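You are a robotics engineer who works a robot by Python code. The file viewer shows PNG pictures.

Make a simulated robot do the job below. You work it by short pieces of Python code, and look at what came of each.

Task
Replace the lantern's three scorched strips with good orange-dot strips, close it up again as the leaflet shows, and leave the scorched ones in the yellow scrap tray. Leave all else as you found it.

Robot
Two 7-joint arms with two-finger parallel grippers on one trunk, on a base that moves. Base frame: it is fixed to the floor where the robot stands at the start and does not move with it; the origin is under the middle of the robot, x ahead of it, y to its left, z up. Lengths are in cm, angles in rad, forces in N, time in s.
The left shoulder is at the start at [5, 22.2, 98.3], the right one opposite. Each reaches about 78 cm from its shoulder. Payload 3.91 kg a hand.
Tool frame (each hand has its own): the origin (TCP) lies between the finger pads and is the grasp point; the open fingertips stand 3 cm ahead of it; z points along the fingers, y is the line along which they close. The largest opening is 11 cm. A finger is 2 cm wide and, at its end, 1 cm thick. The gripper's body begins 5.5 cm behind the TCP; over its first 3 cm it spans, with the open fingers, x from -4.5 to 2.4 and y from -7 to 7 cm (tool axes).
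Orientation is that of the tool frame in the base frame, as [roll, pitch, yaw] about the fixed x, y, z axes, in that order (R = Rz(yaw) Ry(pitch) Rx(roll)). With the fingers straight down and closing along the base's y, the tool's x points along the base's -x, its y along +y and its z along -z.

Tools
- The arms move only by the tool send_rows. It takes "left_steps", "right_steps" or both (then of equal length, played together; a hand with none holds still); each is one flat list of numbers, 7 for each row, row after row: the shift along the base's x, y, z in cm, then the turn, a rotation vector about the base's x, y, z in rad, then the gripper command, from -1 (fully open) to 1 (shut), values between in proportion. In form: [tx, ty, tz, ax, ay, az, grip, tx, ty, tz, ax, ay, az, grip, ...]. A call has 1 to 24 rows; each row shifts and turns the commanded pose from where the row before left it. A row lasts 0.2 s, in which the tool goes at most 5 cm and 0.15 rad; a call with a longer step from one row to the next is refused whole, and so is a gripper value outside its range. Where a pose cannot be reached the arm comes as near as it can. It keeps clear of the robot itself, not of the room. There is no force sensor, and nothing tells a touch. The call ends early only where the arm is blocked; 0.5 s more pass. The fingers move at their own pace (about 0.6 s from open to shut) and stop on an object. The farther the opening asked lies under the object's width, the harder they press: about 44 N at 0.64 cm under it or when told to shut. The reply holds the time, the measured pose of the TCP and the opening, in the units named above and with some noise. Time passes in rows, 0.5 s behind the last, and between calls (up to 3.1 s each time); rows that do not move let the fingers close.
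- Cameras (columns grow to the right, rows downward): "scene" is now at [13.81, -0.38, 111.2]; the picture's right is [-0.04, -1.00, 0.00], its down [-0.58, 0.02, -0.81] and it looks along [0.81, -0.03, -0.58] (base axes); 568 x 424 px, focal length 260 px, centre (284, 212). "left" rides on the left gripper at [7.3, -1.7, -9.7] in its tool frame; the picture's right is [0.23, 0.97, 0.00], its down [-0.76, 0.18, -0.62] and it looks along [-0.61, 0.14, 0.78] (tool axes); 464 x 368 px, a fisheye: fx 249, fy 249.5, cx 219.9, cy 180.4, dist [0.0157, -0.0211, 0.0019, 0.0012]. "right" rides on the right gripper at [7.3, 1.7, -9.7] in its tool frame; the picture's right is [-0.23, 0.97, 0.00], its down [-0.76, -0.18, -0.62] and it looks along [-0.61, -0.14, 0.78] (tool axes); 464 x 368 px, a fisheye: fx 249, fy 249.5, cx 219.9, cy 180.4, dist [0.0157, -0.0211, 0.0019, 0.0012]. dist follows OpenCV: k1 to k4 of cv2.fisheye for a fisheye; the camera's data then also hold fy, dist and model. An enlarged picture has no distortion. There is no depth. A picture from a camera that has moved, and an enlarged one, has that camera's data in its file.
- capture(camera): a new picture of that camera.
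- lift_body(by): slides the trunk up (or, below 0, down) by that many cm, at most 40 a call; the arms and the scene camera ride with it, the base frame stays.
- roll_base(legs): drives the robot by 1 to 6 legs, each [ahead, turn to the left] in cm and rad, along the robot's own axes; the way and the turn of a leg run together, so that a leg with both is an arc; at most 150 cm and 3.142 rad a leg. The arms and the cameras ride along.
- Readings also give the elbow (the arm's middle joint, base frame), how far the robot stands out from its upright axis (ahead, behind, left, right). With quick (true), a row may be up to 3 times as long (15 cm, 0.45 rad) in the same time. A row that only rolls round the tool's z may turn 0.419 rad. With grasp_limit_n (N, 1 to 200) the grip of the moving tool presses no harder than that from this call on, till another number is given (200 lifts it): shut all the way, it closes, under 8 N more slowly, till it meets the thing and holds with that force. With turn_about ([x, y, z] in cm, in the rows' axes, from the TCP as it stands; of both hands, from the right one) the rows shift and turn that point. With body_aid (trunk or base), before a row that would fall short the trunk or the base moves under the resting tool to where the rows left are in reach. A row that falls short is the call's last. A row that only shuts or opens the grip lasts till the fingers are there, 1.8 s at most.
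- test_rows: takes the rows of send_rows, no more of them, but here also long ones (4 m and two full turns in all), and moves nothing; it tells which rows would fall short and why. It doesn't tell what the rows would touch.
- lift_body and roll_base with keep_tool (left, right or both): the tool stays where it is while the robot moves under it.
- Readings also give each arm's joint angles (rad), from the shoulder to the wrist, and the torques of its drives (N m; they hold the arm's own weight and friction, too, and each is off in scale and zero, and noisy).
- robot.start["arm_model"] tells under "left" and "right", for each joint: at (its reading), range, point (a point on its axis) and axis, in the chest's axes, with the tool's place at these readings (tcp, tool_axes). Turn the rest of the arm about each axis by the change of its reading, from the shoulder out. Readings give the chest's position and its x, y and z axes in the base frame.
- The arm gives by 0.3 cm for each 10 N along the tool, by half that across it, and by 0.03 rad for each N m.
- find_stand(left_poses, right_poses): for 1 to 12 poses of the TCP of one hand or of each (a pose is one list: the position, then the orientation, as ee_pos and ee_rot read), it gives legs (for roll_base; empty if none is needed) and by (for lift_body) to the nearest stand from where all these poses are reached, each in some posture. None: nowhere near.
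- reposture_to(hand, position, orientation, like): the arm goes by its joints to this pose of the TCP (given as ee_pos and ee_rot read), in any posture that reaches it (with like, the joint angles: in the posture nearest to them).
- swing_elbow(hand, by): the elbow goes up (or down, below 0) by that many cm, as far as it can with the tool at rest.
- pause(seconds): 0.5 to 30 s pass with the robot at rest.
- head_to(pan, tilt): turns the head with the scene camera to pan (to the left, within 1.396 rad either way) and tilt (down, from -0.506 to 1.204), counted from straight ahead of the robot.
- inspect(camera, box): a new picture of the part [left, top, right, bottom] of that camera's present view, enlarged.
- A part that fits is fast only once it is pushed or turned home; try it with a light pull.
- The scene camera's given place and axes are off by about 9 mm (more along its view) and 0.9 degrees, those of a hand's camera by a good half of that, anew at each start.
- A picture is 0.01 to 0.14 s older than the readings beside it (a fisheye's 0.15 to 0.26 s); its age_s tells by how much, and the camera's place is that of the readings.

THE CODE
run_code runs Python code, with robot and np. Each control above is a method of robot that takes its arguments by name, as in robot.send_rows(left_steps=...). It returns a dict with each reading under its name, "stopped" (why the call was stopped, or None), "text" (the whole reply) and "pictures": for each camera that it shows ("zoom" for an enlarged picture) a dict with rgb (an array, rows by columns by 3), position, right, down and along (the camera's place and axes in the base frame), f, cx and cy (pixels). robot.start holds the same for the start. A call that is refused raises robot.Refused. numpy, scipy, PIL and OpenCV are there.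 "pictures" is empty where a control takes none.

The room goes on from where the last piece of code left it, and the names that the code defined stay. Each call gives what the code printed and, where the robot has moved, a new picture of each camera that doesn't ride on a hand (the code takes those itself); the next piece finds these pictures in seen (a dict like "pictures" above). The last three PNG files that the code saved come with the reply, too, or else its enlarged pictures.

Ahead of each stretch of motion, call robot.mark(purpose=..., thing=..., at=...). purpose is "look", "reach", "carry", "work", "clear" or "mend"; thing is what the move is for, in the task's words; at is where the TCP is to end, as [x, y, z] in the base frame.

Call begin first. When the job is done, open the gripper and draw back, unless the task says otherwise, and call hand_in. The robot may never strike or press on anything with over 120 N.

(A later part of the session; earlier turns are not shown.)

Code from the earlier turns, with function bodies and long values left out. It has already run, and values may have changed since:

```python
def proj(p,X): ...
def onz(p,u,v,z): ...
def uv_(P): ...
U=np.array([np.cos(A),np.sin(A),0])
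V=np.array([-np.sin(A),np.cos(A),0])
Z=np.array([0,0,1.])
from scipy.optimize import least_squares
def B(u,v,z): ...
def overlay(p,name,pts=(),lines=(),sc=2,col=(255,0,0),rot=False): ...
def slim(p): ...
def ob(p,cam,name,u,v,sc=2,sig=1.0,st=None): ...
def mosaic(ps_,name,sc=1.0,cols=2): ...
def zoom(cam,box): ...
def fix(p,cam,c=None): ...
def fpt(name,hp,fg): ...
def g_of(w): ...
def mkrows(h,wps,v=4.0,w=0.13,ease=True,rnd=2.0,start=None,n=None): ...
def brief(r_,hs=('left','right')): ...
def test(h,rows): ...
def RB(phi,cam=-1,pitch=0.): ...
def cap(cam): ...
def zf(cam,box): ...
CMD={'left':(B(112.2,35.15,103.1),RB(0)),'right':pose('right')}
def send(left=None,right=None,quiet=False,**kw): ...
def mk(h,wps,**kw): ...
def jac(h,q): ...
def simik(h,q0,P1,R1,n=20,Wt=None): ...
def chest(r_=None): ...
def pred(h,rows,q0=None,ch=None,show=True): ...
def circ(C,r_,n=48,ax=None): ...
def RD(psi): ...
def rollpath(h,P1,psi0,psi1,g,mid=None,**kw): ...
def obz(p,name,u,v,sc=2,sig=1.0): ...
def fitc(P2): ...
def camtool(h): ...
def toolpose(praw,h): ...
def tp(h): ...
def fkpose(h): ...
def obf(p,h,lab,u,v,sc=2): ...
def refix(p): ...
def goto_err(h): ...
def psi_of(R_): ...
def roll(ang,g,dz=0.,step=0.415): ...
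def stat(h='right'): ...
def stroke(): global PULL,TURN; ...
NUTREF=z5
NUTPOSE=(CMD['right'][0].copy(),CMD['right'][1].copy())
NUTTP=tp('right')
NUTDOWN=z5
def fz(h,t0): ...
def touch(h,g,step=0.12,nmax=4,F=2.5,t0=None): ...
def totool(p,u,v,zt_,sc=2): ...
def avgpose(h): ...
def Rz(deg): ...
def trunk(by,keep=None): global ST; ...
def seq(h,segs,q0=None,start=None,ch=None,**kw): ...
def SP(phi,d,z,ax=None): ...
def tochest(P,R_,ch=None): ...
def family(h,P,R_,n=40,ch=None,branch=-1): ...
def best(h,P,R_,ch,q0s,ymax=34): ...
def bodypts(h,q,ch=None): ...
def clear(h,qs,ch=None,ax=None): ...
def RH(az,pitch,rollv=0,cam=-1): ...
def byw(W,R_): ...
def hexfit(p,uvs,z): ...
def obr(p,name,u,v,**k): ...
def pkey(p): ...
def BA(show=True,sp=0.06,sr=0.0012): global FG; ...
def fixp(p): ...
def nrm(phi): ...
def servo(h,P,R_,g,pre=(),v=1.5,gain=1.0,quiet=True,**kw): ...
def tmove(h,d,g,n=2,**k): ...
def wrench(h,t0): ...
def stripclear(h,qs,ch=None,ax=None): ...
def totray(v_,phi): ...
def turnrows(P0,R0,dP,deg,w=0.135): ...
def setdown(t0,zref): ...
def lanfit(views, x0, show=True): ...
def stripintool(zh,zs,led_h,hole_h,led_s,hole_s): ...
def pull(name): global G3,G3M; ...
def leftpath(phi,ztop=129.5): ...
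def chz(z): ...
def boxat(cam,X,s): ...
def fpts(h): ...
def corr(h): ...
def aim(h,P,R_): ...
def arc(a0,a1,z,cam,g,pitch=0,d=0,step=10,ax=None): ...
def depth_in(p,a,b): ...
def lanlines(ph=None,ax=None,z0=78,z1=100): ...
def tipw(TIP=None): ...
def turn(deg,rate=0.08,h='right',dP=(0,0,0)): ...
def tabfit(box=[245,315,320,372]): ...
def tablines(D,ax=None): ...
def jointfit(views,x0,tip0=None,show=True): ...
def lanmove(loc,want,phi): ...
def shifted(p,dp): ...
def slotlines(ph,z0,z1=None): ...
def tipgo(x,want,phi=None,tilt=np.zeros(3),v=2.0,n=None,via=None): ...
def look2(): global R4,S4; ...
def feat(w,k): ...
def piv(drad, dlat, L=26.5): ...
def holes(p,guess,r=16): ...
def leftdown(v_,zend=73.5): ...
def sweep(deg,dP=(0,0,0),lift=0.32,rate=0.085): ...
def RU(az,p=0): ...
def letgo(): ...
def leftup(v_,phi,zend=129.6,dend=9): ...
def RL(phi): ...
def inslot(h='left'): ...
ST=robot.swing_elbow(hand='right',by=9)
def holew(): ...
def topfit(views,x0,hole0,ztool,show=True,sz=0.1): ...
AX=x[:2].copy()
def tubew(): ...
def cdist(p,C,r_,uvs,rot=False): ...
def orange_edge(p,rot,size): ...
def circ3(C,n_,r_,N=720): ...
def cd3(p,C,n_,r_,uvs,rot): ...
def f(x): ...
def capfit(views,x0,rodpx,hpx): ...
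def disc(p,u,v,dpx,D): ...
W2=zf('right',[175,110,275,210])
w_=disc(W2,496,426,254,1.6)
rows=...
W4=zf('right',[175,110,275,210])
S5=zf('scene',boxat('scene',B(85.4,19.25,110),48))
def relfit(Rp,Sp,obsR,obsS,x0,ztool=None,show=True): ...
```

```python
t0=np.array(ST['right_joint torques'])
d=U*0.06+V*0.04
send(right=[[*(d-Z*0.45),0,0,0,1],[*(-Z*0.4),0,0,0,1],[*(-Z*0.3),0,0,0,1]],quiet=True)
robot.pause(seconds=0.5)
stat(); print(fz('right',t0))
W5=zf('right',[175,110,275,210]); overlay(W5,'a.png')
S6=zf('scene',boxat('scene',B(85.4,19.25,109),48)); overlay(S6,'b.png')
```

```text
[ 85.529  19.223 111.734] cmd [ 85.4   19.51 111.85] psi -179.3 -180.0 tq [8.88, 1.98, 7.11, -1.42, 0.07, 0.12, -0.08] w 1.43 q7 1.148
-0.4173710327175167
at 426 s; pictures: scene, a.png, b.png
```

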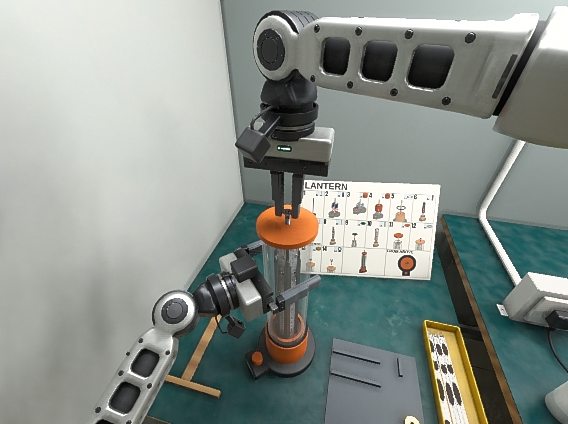

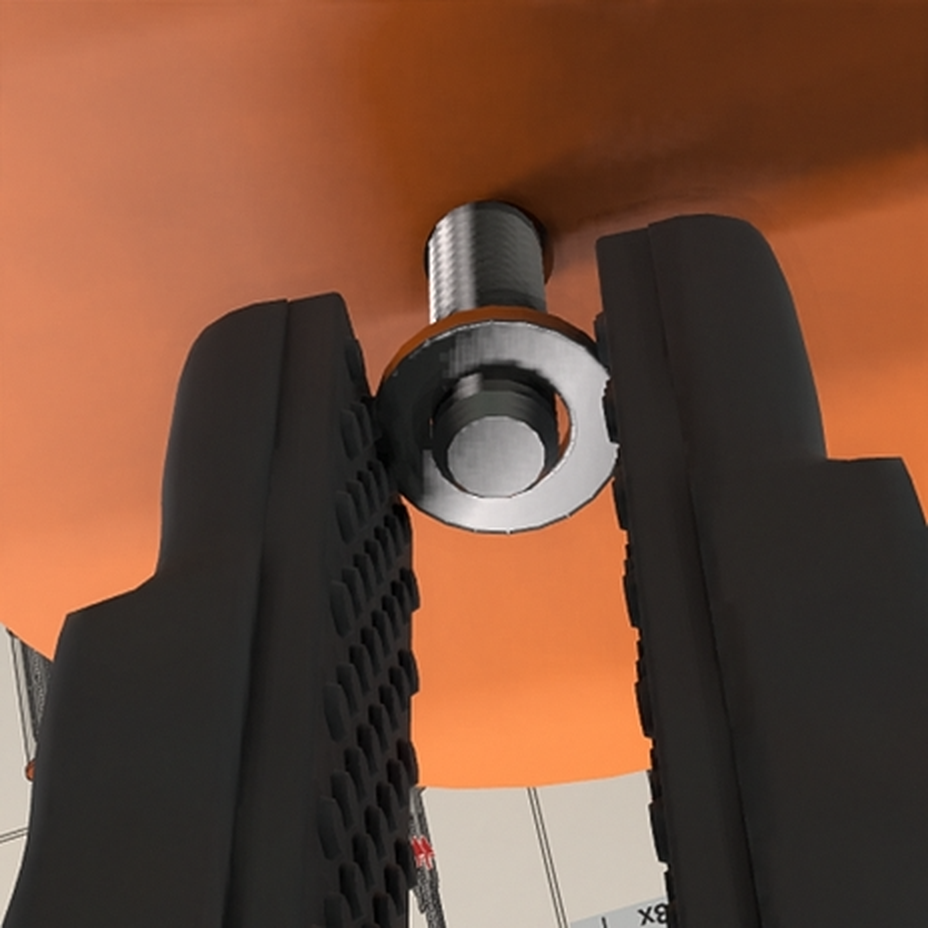

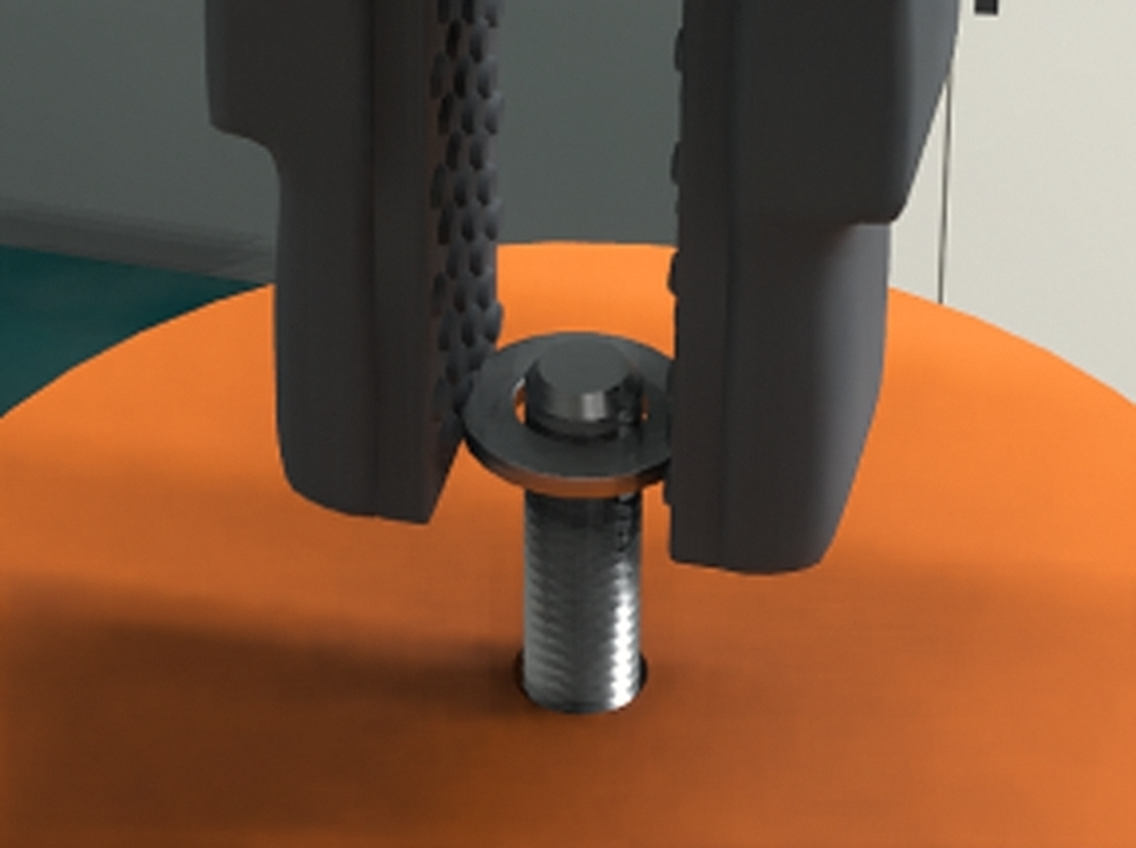

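```python
d=-V*0.02
send(right=[[*(d-Z*0.7),0,0,0,1],[*(-Z*0.7),0,0,0,1],[*(-Z*0.33),0,0,0,1]],quiet=True)
stat(); print(fz('right',t0))
robot.mark(purpose='clear',thing='washer',at=list(map(float,B(85.4,19.49,114))))
send(right=[[0,0,0,0,0,0,g_of(4.0)]],quiet=True)
robot.pause(seconds=0.5)
W6=zf('right',[175,110,275,210]); overlay(W6,'a.png')
S7=zf('scene',boxat('scene',B(85.4,19.25,108),48)); overlay(S7,'b.png')
r=cap('right'); zn=zf('right',boxat('right',B(75.5,-9,68),40)); overlay(zn,'c.png',pts=[B(75.5,-9,68)])
print(uv_(NUTPOSE[0]), NUTTP if not isinstance(NUTTP,dict) else 'dict', type(NUTDOWN))
```

```text
[ 85.409  19.257 109.948] cmd [ 85.4   19.49 110.12] psi -179.4 -180.0 tq [9.19, 1.86, 6.83, -0.93, 0.07, 0.13, -0.05] w 1.43 q7 1.161
-0.29676549808965974
[75.5 -9.  69.7] (array([75.98 ,  4.697, 70.17 ]), array([[-0.984, -0.18 ,  0.004],
       [-0.18 ,  0.984,  0.002],
       [-0.004,  0.001, -1.   ]])) <class 'dict'>
at 428 s; pictures: scene, a.png, b.png, c.png
```

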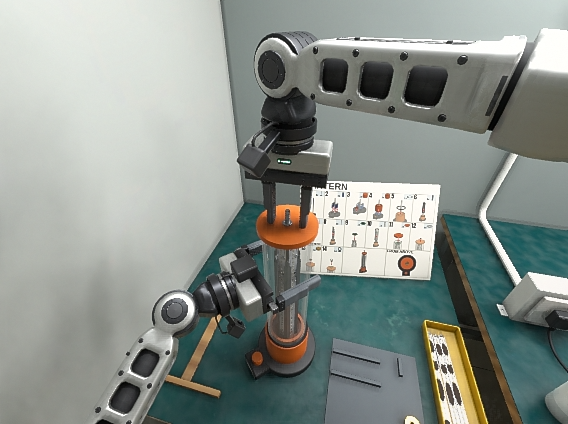

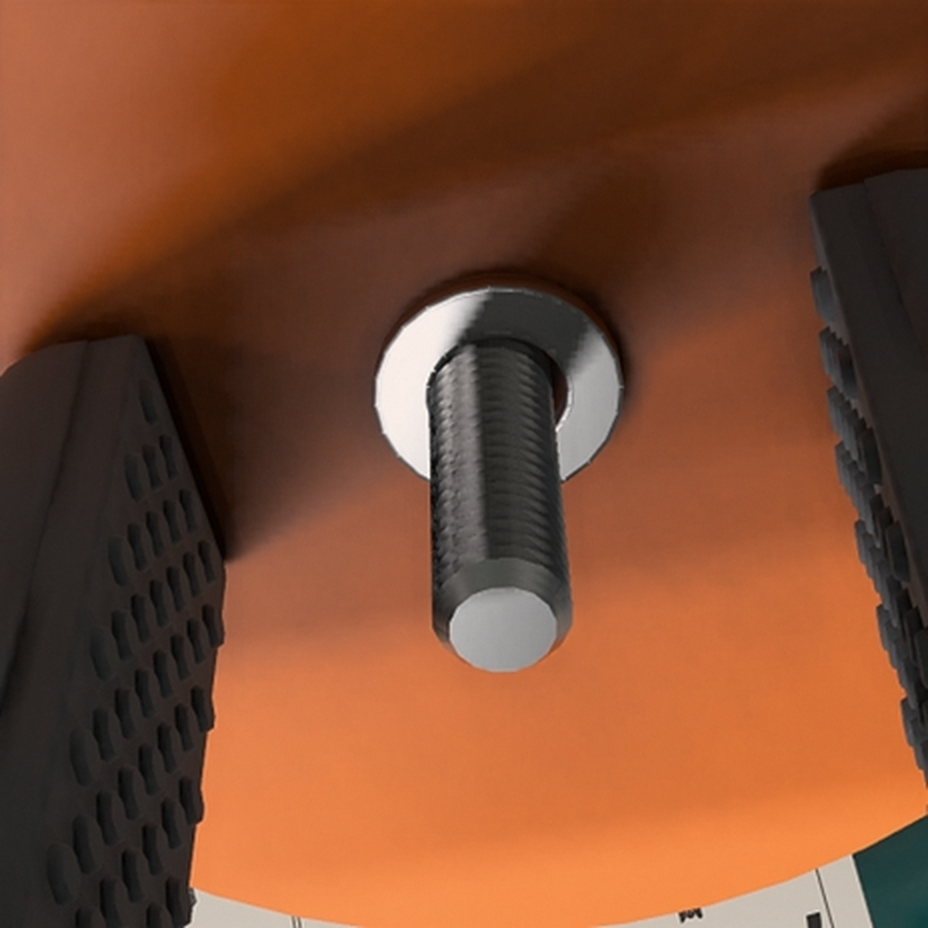

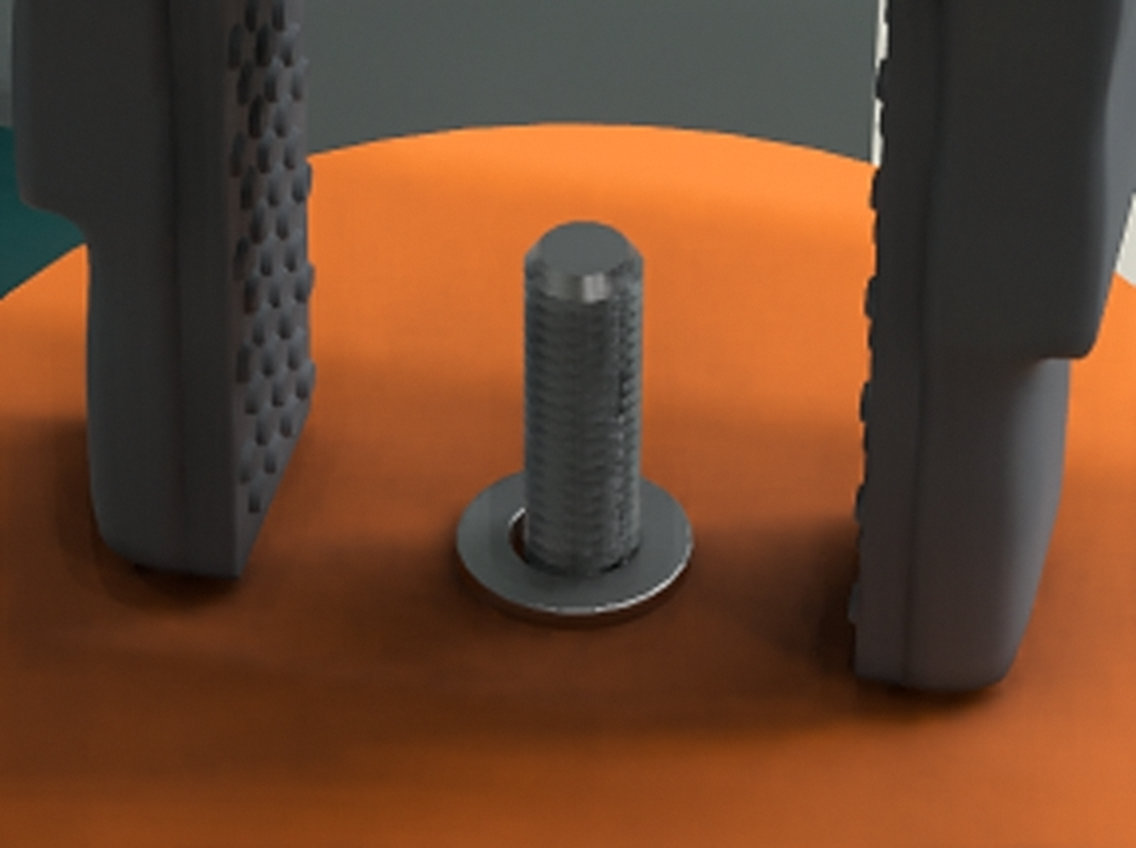

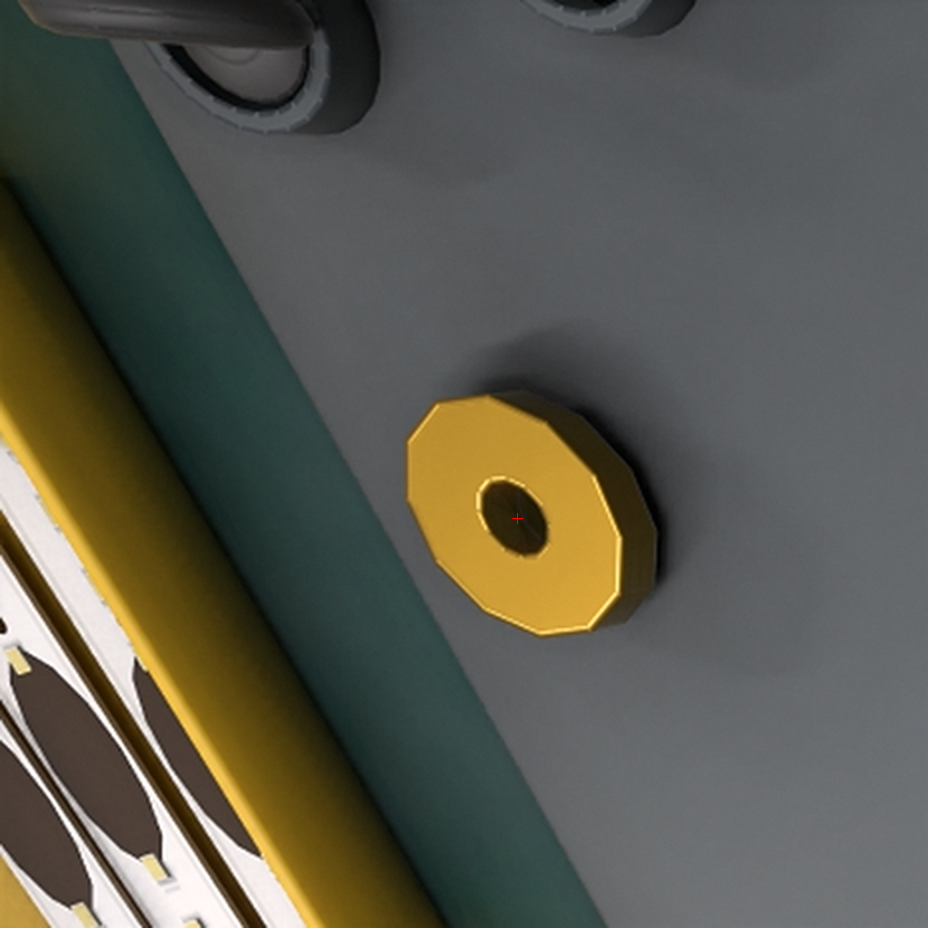

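```python
robot.mark(purpose='reach',thing='brass nut',at=list(map(float,B(75.5,-9,70.15))))
g4=g_of(4.0)
rows=mk('right',[(B(85.38,19.47,114.2),None,g4),(B(83.5,9,114.4),None,g4),(B(79,-1,103),None,g4),(B(75.45,-8.7,82),None,g4),(B(75.45,-8.7,72.6),None,g4)])
print(len(rows),test('right',rows)); pred('right',rows)
send(right=rows)
robot.pause(seconds=0.5)
stat()
N1=zf('right',[175,100,275,200]); overlay(N1,'a.png',pts=[B(75.55,-9,68.4)])
overlay(NUTREF,'b.png'); overlay(NUTDOWN,'c.png')
```

```text
17 every row is in reach
right rows 17: q end [ 1.22  0.61 -2.14  1.64  1.12 -0.85  1.28] margin 0.24 (j2) maxdq 0.19 elbow v -31.8..-6.4 z>=110.8 end [ 68.  -28.8 110.8] wrist v<=19.3 err 0.00
t 432.2 stopped None
 right uvz [75.37  -8.979 72.47 ] z-axis [-0.001  0.009 -1.   ] x-axis [-1.    -0.012  0.001] w 4.05 q [ 1.22  0.61 -2.16  1.64  1.12 -0.84  1.28] tq [ 7.42  0.77  6.    2.18  0.02 -0.05  0.  ] elbow [ 68.1 -29.  111.2]
  meas-cmd right [-0.08  -0.279 -0.13 ] [ 8.587  1.05  11.588]
[75.388 -8.965 72.699] cmd [75.45 -8.7  72.6 ] psi -179.4 -180.0 tq [7.42, 0.77, 6.0, 2.18, 0.02, -0.05, 0.0] w 4.05 q7 1.283
at 433 s; pictures: scene, a.png, b.png, c.png
```

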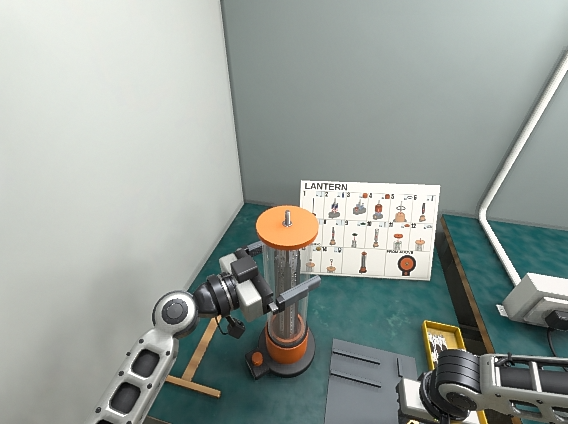

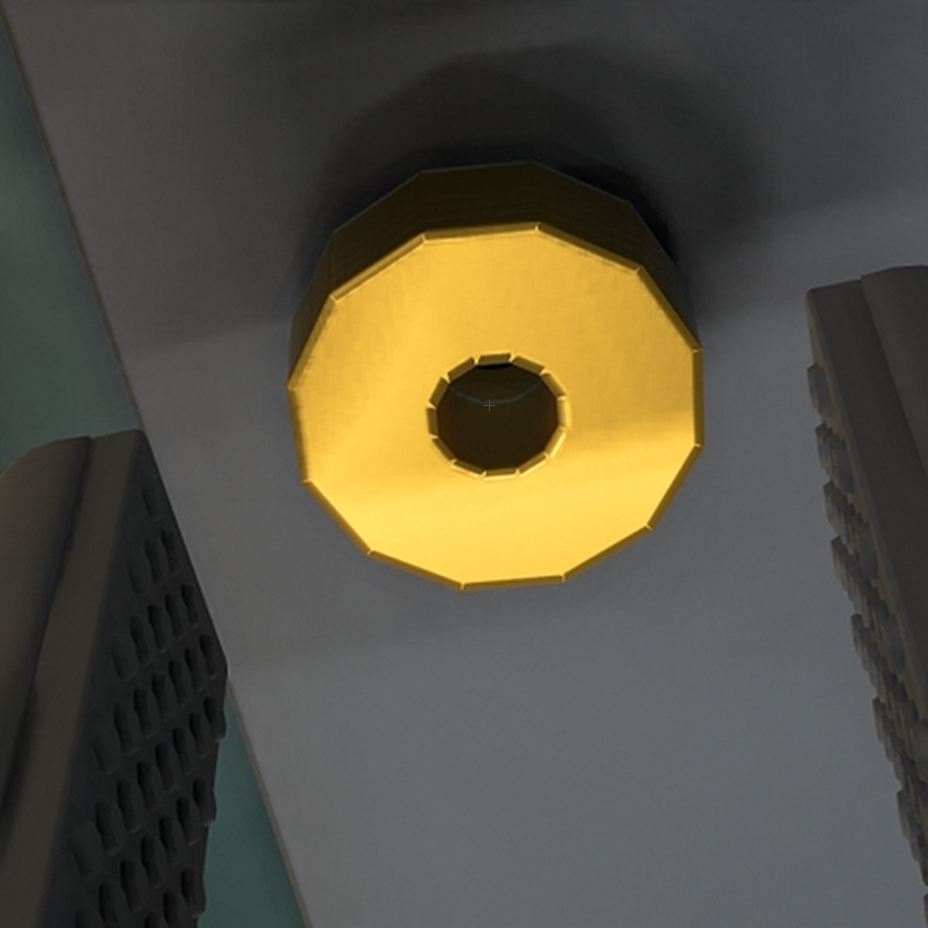

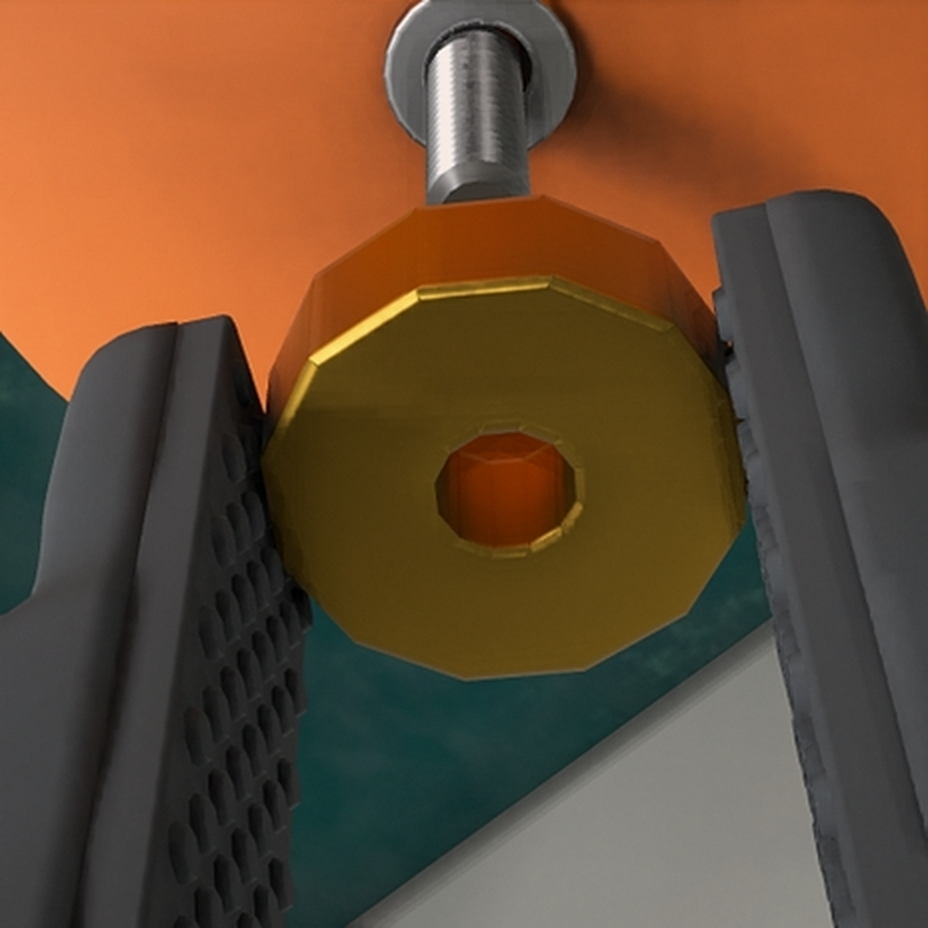

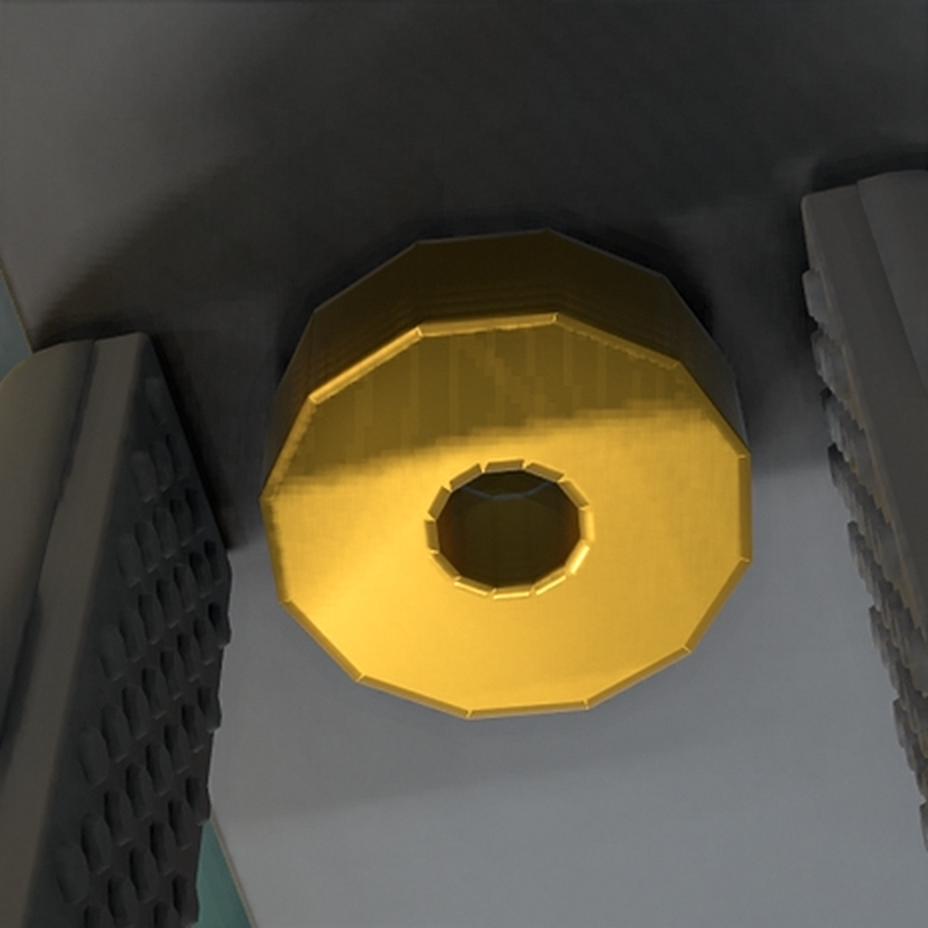

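```python
def gon(p,pts,Rv=1.475,x0=(0,0,3),show=True):
    P_,R_=toolpose(p['raw'],p['cam']); idx=[i for i,a in enumerate(pts) if a]
    a0=totool(p,*pts[idx[0]],x0[2]); a1=totool(p,*pts[idx[1]],x0[2]); th0=np.arctan2(a0[1]-x0[1],a0[0]-x0[0])
    sg=np.sign(np.cross(a0[:2]-x0[:2],a1[:2]-x0[:2]))
    def f(x):
        r=[]
        for i in idx:
            th=x[3]+sg*(i-idx[0])*np.pi/6; X=np.array([x[0]+Rv*np.cos(th),x[1]+Rv*np.sin(th),x[2]]); r+=list(proj(p,P_+R_@X)*2-pts[i])
        return np.array(r)
    s=least_squares(f,[*x0,th0]); x=s.x
    if show: print('tool',np.round(x[:3],3),'flat angle',round((np.degrees(x[3])-15+15)%30-15,1),'world',uv_(P_+R_@x[:3]),'max',np.abs(s.fun).max().round(1))
    return x
n1=gon(N1,[(424,230),(539,222),(641,264),(702,351),(704,446),(652,530),(565,581),(461,590),(367,553),(303,482),(288,388),(331,296)],x0=(0,0,4.3))
n2=gon(NUTREF,[(417,285),(552,276),(673,324),None,(746,526),(690,614),(585,671),(468,681),(355,642),None,(263,461),(311,358)],x0=(0,0,1.7))
n3=gon(NUTDOWN,[(420,320),(558,312),(680,357),(749,455),(751,561),(690,654),(587,709),(469,718),(359,680),(281,602),(260,498),(310,398)],x0=(0,0,1.7))
print(np.degrees(n1[3]),np.degrees(n2[3]),np.degrees(n3[3]))
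```

```text
tool [-0.173 -0.003  4.152] flat angle 7.2 world [75.566 -8.944 68.547] max 2.8
tool [0.065 0.039 1.744] flat angle 6.8 world [ 84.505  18.969 113.53 ] max 3.5
tool [-0.003  0.032  1.455] flat angle 6.9 world [75.64  -8.778 68.472] max 5.2
-7.760480559548128 -8.162896289098624 -8.09150784487696
at 433 s; pictures: none, as the robot has not moved
```

```python
d=CMD['right'][1]@np.array([-0.19,-0.02,2.48]); a=-np.radians(7.2)
send(right=[[*(d*0.5),0,0,a*0.6,g4],[*(d*0.35),0,0,a*0.4,g4],[*(d*0.15),0,0,0,g4]],quiet=True)
robot.pause(seconds=0.5)
stat()
N2=zf('right',[175,110,275,210]); overlay(N2,'a.png')
```

```text
[75.716 -9.201 70.233] cmd [75.64 -8.72 70.12] psi 173.4 172.8 tq [7.08, 0.22, 6.19, 1.95, -0.02, 0.12, -0.05] w 4.05 q7 1.368
at 434 s; pictures: scene, a.png
```

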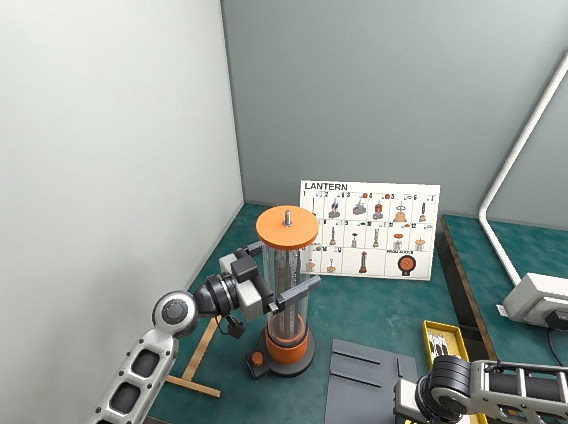

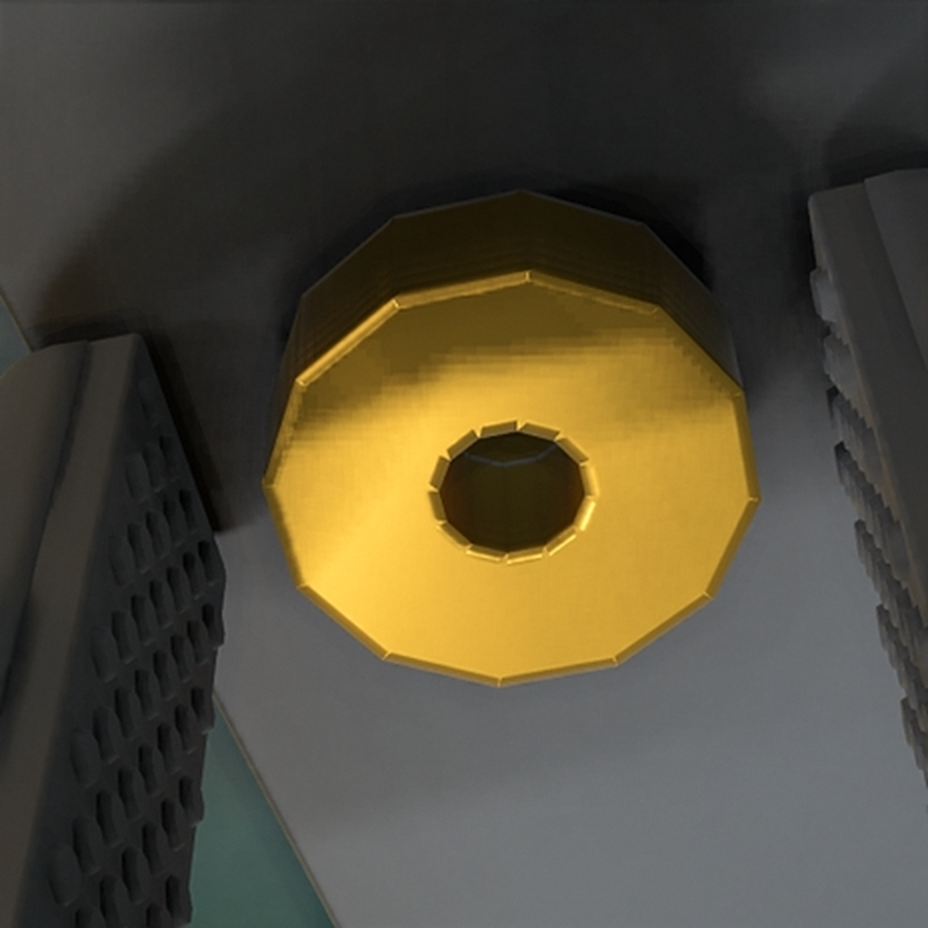

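```python
n4=gon(N2,[(394,300),(528,270),(658,302),(743,393),(761,499),(712,598),(617,666),(499,687),(385,659),(298,588),(263,485),(296,381)],x0=(0,0,1.7))
if abs(n4[0])<0.12 and abs(n4[1])<0.15:
    send(right=[[0,0,0,0,0,0,1]],quiet=True,grasp_limit_n=25)
    robot.pause(seconds=0.5); stat()
    N3=zf('right',[175,110,275,210]); overlay(N3,'a.png')
```

```text
tool [0.13  0.075 1.58 ] flat angle -0.2 world [75.597 -9.103 68.654] max 4.0
at 434 s; pictures: none, as the robot has not moved
```

```python
d=CMD['right'][1]@np.array([0.10,0.05,0.0])
send(right=[[*d,0,0,0,g_of(3.5)],[0,0,0,0,0,0,1]],quiet=True,grasp_limit_n=25)
robot.pause(seconds=0.5); stat()
N3=zf('right',[175,110,275,210]); overlay(N3,'a.png')
```

```text
[75.658 -8.976 70.129] cmd [75.547 -8.658 70.12 ] psi 173.3 172.8 tq [6.72, 0.42, 5.7, 1.97, 0.1, 0.05, -0.11] w 2.95 q7 1.375
at 436 s; pictures: scene, a.png
```

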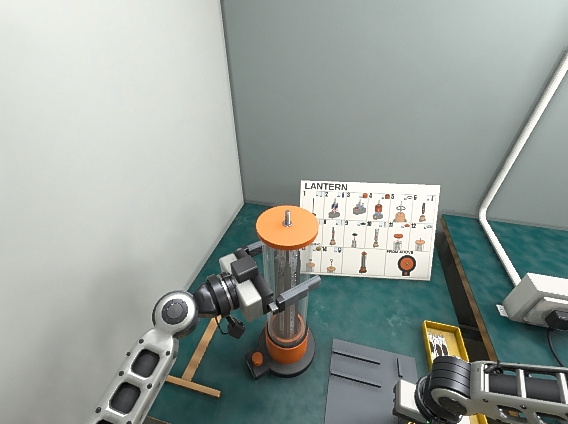

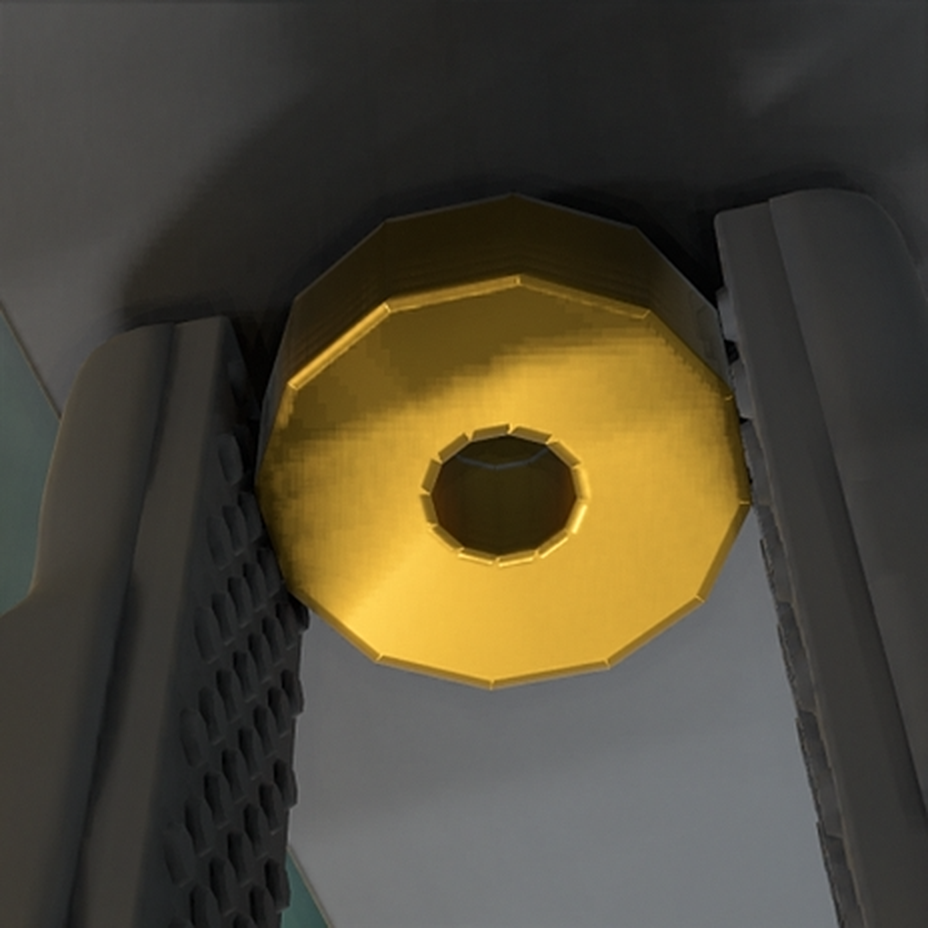

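```python
robot.mark(purpose='carry',thing='brass nut',at=list(map(float,B(85.43,19.46,111.0))))
rows=mk('right',[(B(75.55,-8.66,77),None,1),(B(79,-1,103),RD(180),1),(B(83.5,9,115.2),None,1),(B(85.43,19.46,115.2),None,1),(B(85.43,19.46,113.7),None,1)],v=3.8)
print(len(rows),test('right',rows))
send(right=rows)
robot.pause(seconds=0.5)
stat()
N4=zf('right',[170,95,280,205]); overlay(N4,'a.png')
S8=zf('scene',boxat('scene',B(85.4,19.25,109.7),60)); overlay(S8,'b.png')
```

```text
18 every row is in reach
t 439.6 stopped None
 right uvz [ 85.541  19.155 113.4  ] z-axis [ 0.002  0.008 -1.   ] x-axis [-1.    -0.006 -0.002] w 2.90 q [ 1.9  -0.16 -1.66  0.99  1.92 -1.63  1.14] tq [ 8.71  1.92  7.18 -1.    0.05  0.12 -0.06] elbow [ 71.7  -6.6 130. ]
  meas-cmd right [ 0.111 -0.305 -0.3  ] [ 7.598 -1.979  5.6  ]
[ 85.76   19.128 113.571] cmd [ 85.43  19.46 113.7 ] psi -179.6 -180.0 tq [8.71, 1.92, 7.18, -1.0, 0.05, 0.12, -0.06] w 2.9 q7 1.14
at 440 s; pictures: scene, a.png, b.png
```

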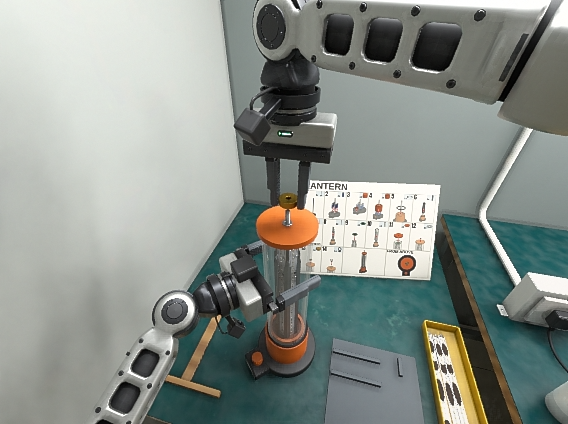

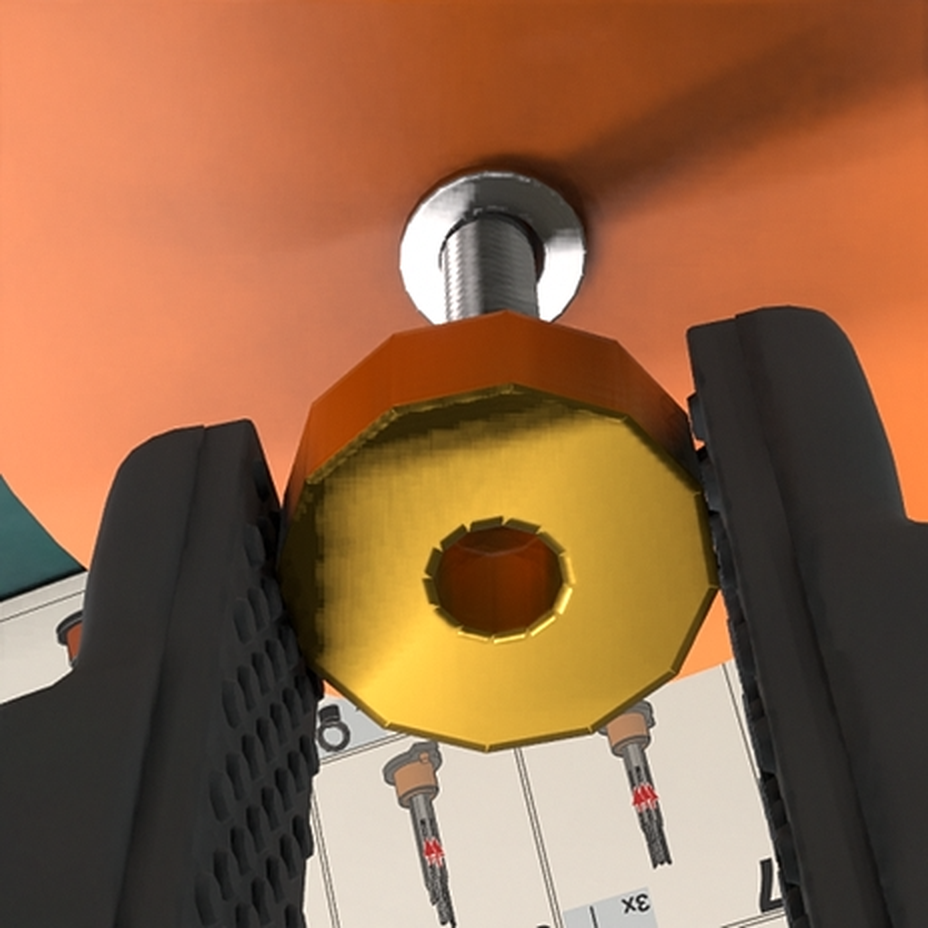

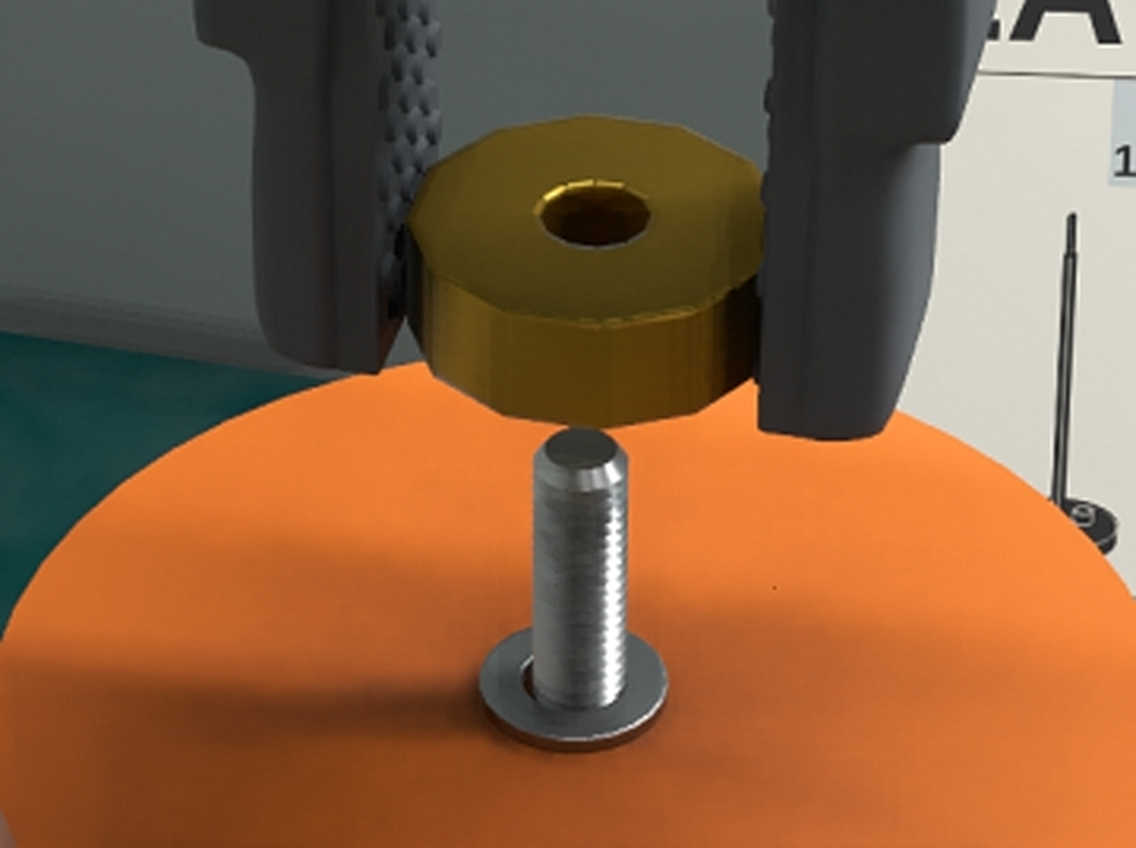

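```python
def relfit(Rp,Sp,obsR,obsS,x0,ztool=None,show=True,sz=0.1):
    def f(x):
        Wc=B(*x[:3]); pts={'rod':B(AX[0],AX[1],109.5),'cap':B(AX[0],AX[1],106.9),'wash':B(AX[0],AX[1],107.06),'nut':B(AX[0],AX[1],108.63)}
        r=[]
        for p,obs,dp in ((Rp,obsR,x[3:6]),(Sp,obsS,x[6:9])):
            for k,a in obs.items():
                X=pts[k] if k in pts else Wc+Z*float(k)
                r+=list((proj(p,X-dp)*2-a)/2/p['f']*np.linalg.norm(X-p['position'])/0.015)
            r+=list(dp/0.2)
        if ztool is not None:
            P_,R_=toolpose(Rp['raw'],'right'); r.append(((R_.T@(Wc-x[3:6]-P_))[2]-ztool)/sz)
        return np.array(r)
    s=least_squares(f,[*x0,0,0,0,0,0,0]); x=s.x; cov=np.linalg.inv(s.jac.T@s.jac)
    P_,R_=toolpose(Rp['raw'],'right')
    if show: print('part-rod',np.round(x[:3]-[AX[0],AX[1],109.5],3),'sd',np.sqrt(np.diag(cov)[:3]).round(3),'shiftR',uv_(x[3:6]),'shiftS',uv_(x[6:9]),'max',np.abs(s.fun).max().round(1),'in tool',np.round(R_.T@(B(*x[:3])-x[3:6]-P_),3))
    return x[:3]-[AX[0],AX[1],109.5]
for zt,sz in ((1.65,0.1),(1.65,0.5),(2.1,0.1)):
    d_=relfit(N4,S8,{'0':(499,580),'wash':(490,257)},{'0':(594,213),'rod':(581,448),'wash':(580,682)},[85.37,19.25,112],zt,sz=sz)
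# nut size from scene
print(np.linalg.norm(onz(S8,409/2,220/2,111.9)-onz(S8,594/2,213/2,111.9)), np.linalg.norm(onz(S8,479/2,683/2,107.06)-onz(S8,668/2,683/2,107.06)))
n5=gon(N4,[(391,407),(513,383),(631,416),(705,494),(719,589),(675,675),(592,733),(487,751),(388,726),None,None,(308,480)],x0=(0,0,1.7))
```

```text
part-rod [ 0.065 -0.087  2.279] sd [0.042 0.014 0.044] shiftR [-0.277  0.016 -0.178] shiftS [-0.07   0.056 -0.076] max 1.4 in tool [0.105 0.03  1.613]
part-rod [ 0.04  -0.088  2.295] sd [0.056 0.015 0.05 ] shiftR [-0.243  0.009 -0.25 ] shiftS [-0.069  0.057 -0.076] max 1.3 in tool [0.163 0.037 1.525]
part-rod [ 0.156 -0.082  2.219] sd [0.043 0.015 0.044] shiftR [-0.406  0.043  0.093] shiftS [-0.071  0.051 -0.074] max 2.0 in tool [-0.114  0.005  1.945]
1.450555680498739 1.5955000068394327
tool [0.067 0.018 1.653] flat angle 0.1 world [ 85.698  19.157 111.918] max 3.7
at 440 s; pictures: none, as the robot has not moved
```

```python
t0=np.array(ST['right_joint torques'])
d=-U*0.05+V*0.07
send(right=[[*(d-Z*0.4),0,0,0,1],[*(-Z*0.35),0,0,0,1],[*(-Z*0.3),0,0,0,1]],quiet=True)
robot.pause(seconds=0.5)
stat(); print(fz('right',t0), wrench('right',t0))
N5=zf('right',[170,95,280,205]); overlay(N5,'a.png')
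S9=zf('scene',boxat('scene',B(85.4,19.25,109.7),60)); overlay(S9,'b.png')
```

```text
[ 85.435  19.163 112.518] cmd [ 85.38  19.53 112.65] psi -179.6 -180.0 tq [8.96, 1.92, 6.6, -0.73, 0.01, 0.09, -0.01] w 2.9 q7 1.154
0.33399100193770653 [ 0.028  0.253 -0.322]
at 442 s; pictures: scene, a.png, b.png
```

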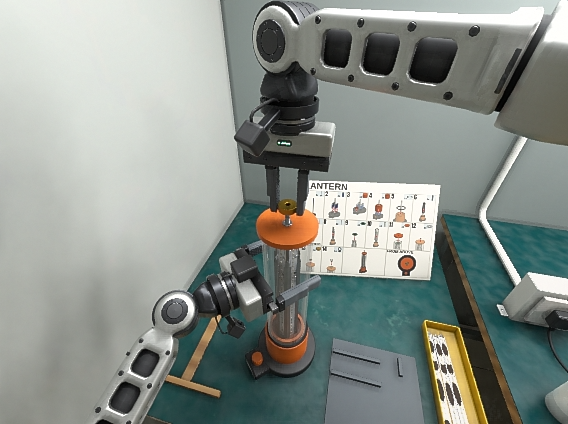

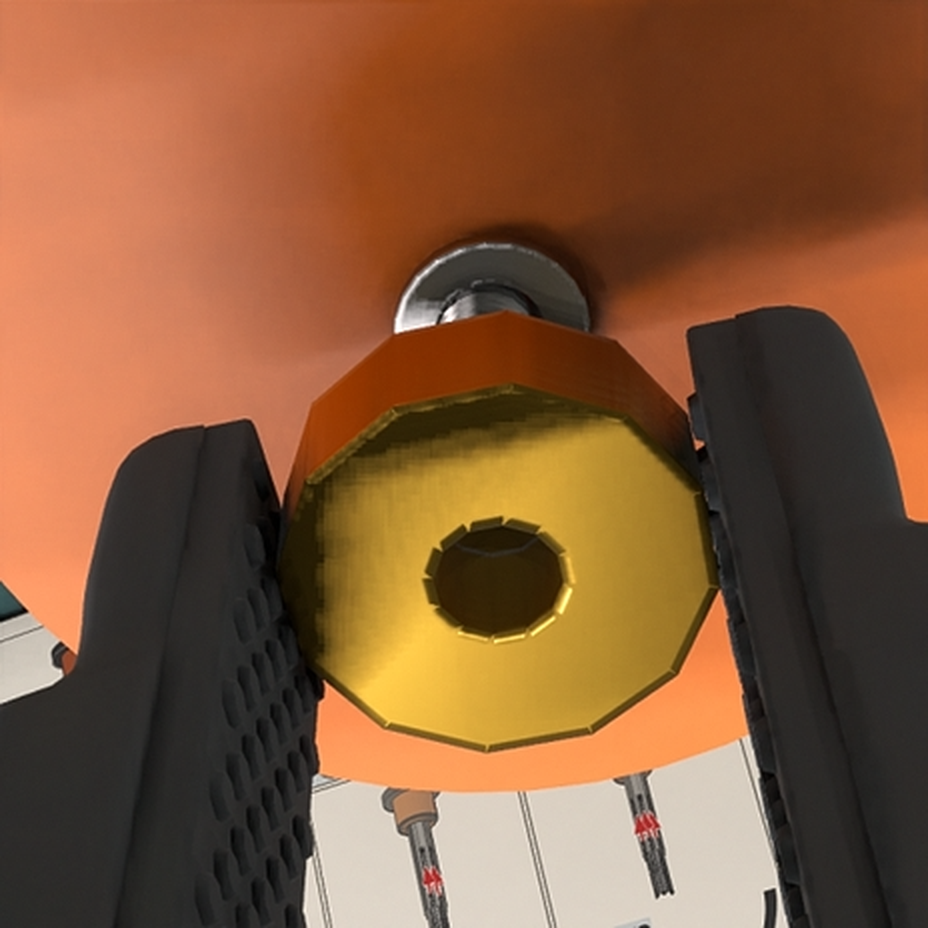

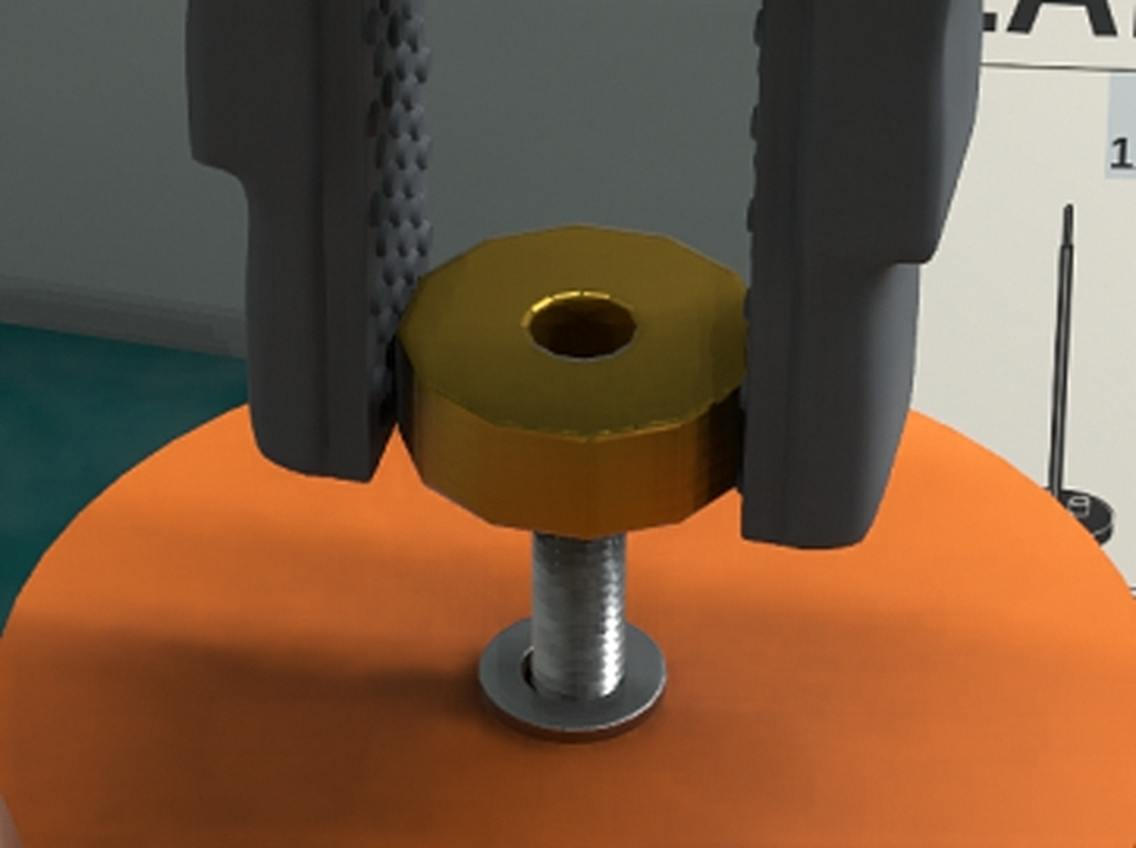

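```python
robot.mark(purpose='work',thing='brass nut',at=list(map(float,B(85.38,19.53,110.4))))
send(right=[[0,0,-0.3,0,0,0,1],[0,0,-0.3,0,0,0,1]],quiet=True); f=fz('right',t0); print(round(tp('right')[0][2],2),round(f,1),wrench('right',t0))
if f<2.5:
    send(right=[[0,0,-0.3,0,0,0,1],[0,0,-0.3,0,0,0,1]],quiet=True); f=fz('right',t0); print(round(tp('right')[0][2],2),round(f,1),wrench('right',t0))
if f<2.5:
    touch('right',1,step=0.25,nmax=3,F=2.5,t0=t0)
stat(); print(wrench('right',t0))
robot.pause(seconds=0.5)
N6=zf('right',[170,95,280,205]); overlay(N6,'a.png')
S10=zf('scene',boxat('scene',B(85.4,19.25,109.0),60)); overlay(S10,'b.png')
```

```text
111.98 0.2 [-0.19   0.199 -0.129]
111.28 -0.3 [-0.081  0.037  0.327]
z 111.23 cmd 111.2 F -0.3
z 110.92 cmd 110.95 F 0.5
z 110.91 cmd 110.7 F 5.6
[ 85.483  19.199 110.907] cmd [ 85.38  19.53 110.7 ] psi -179.6 -180.0 tq [6.88, 0.67, 4.91, -0.91, 0.1, 0.08, -0.03] w 2.89 q7 1.164
[ 0.049  0.174 -5.627]
at 445 s; pictures: scene, a.png, b.png
```

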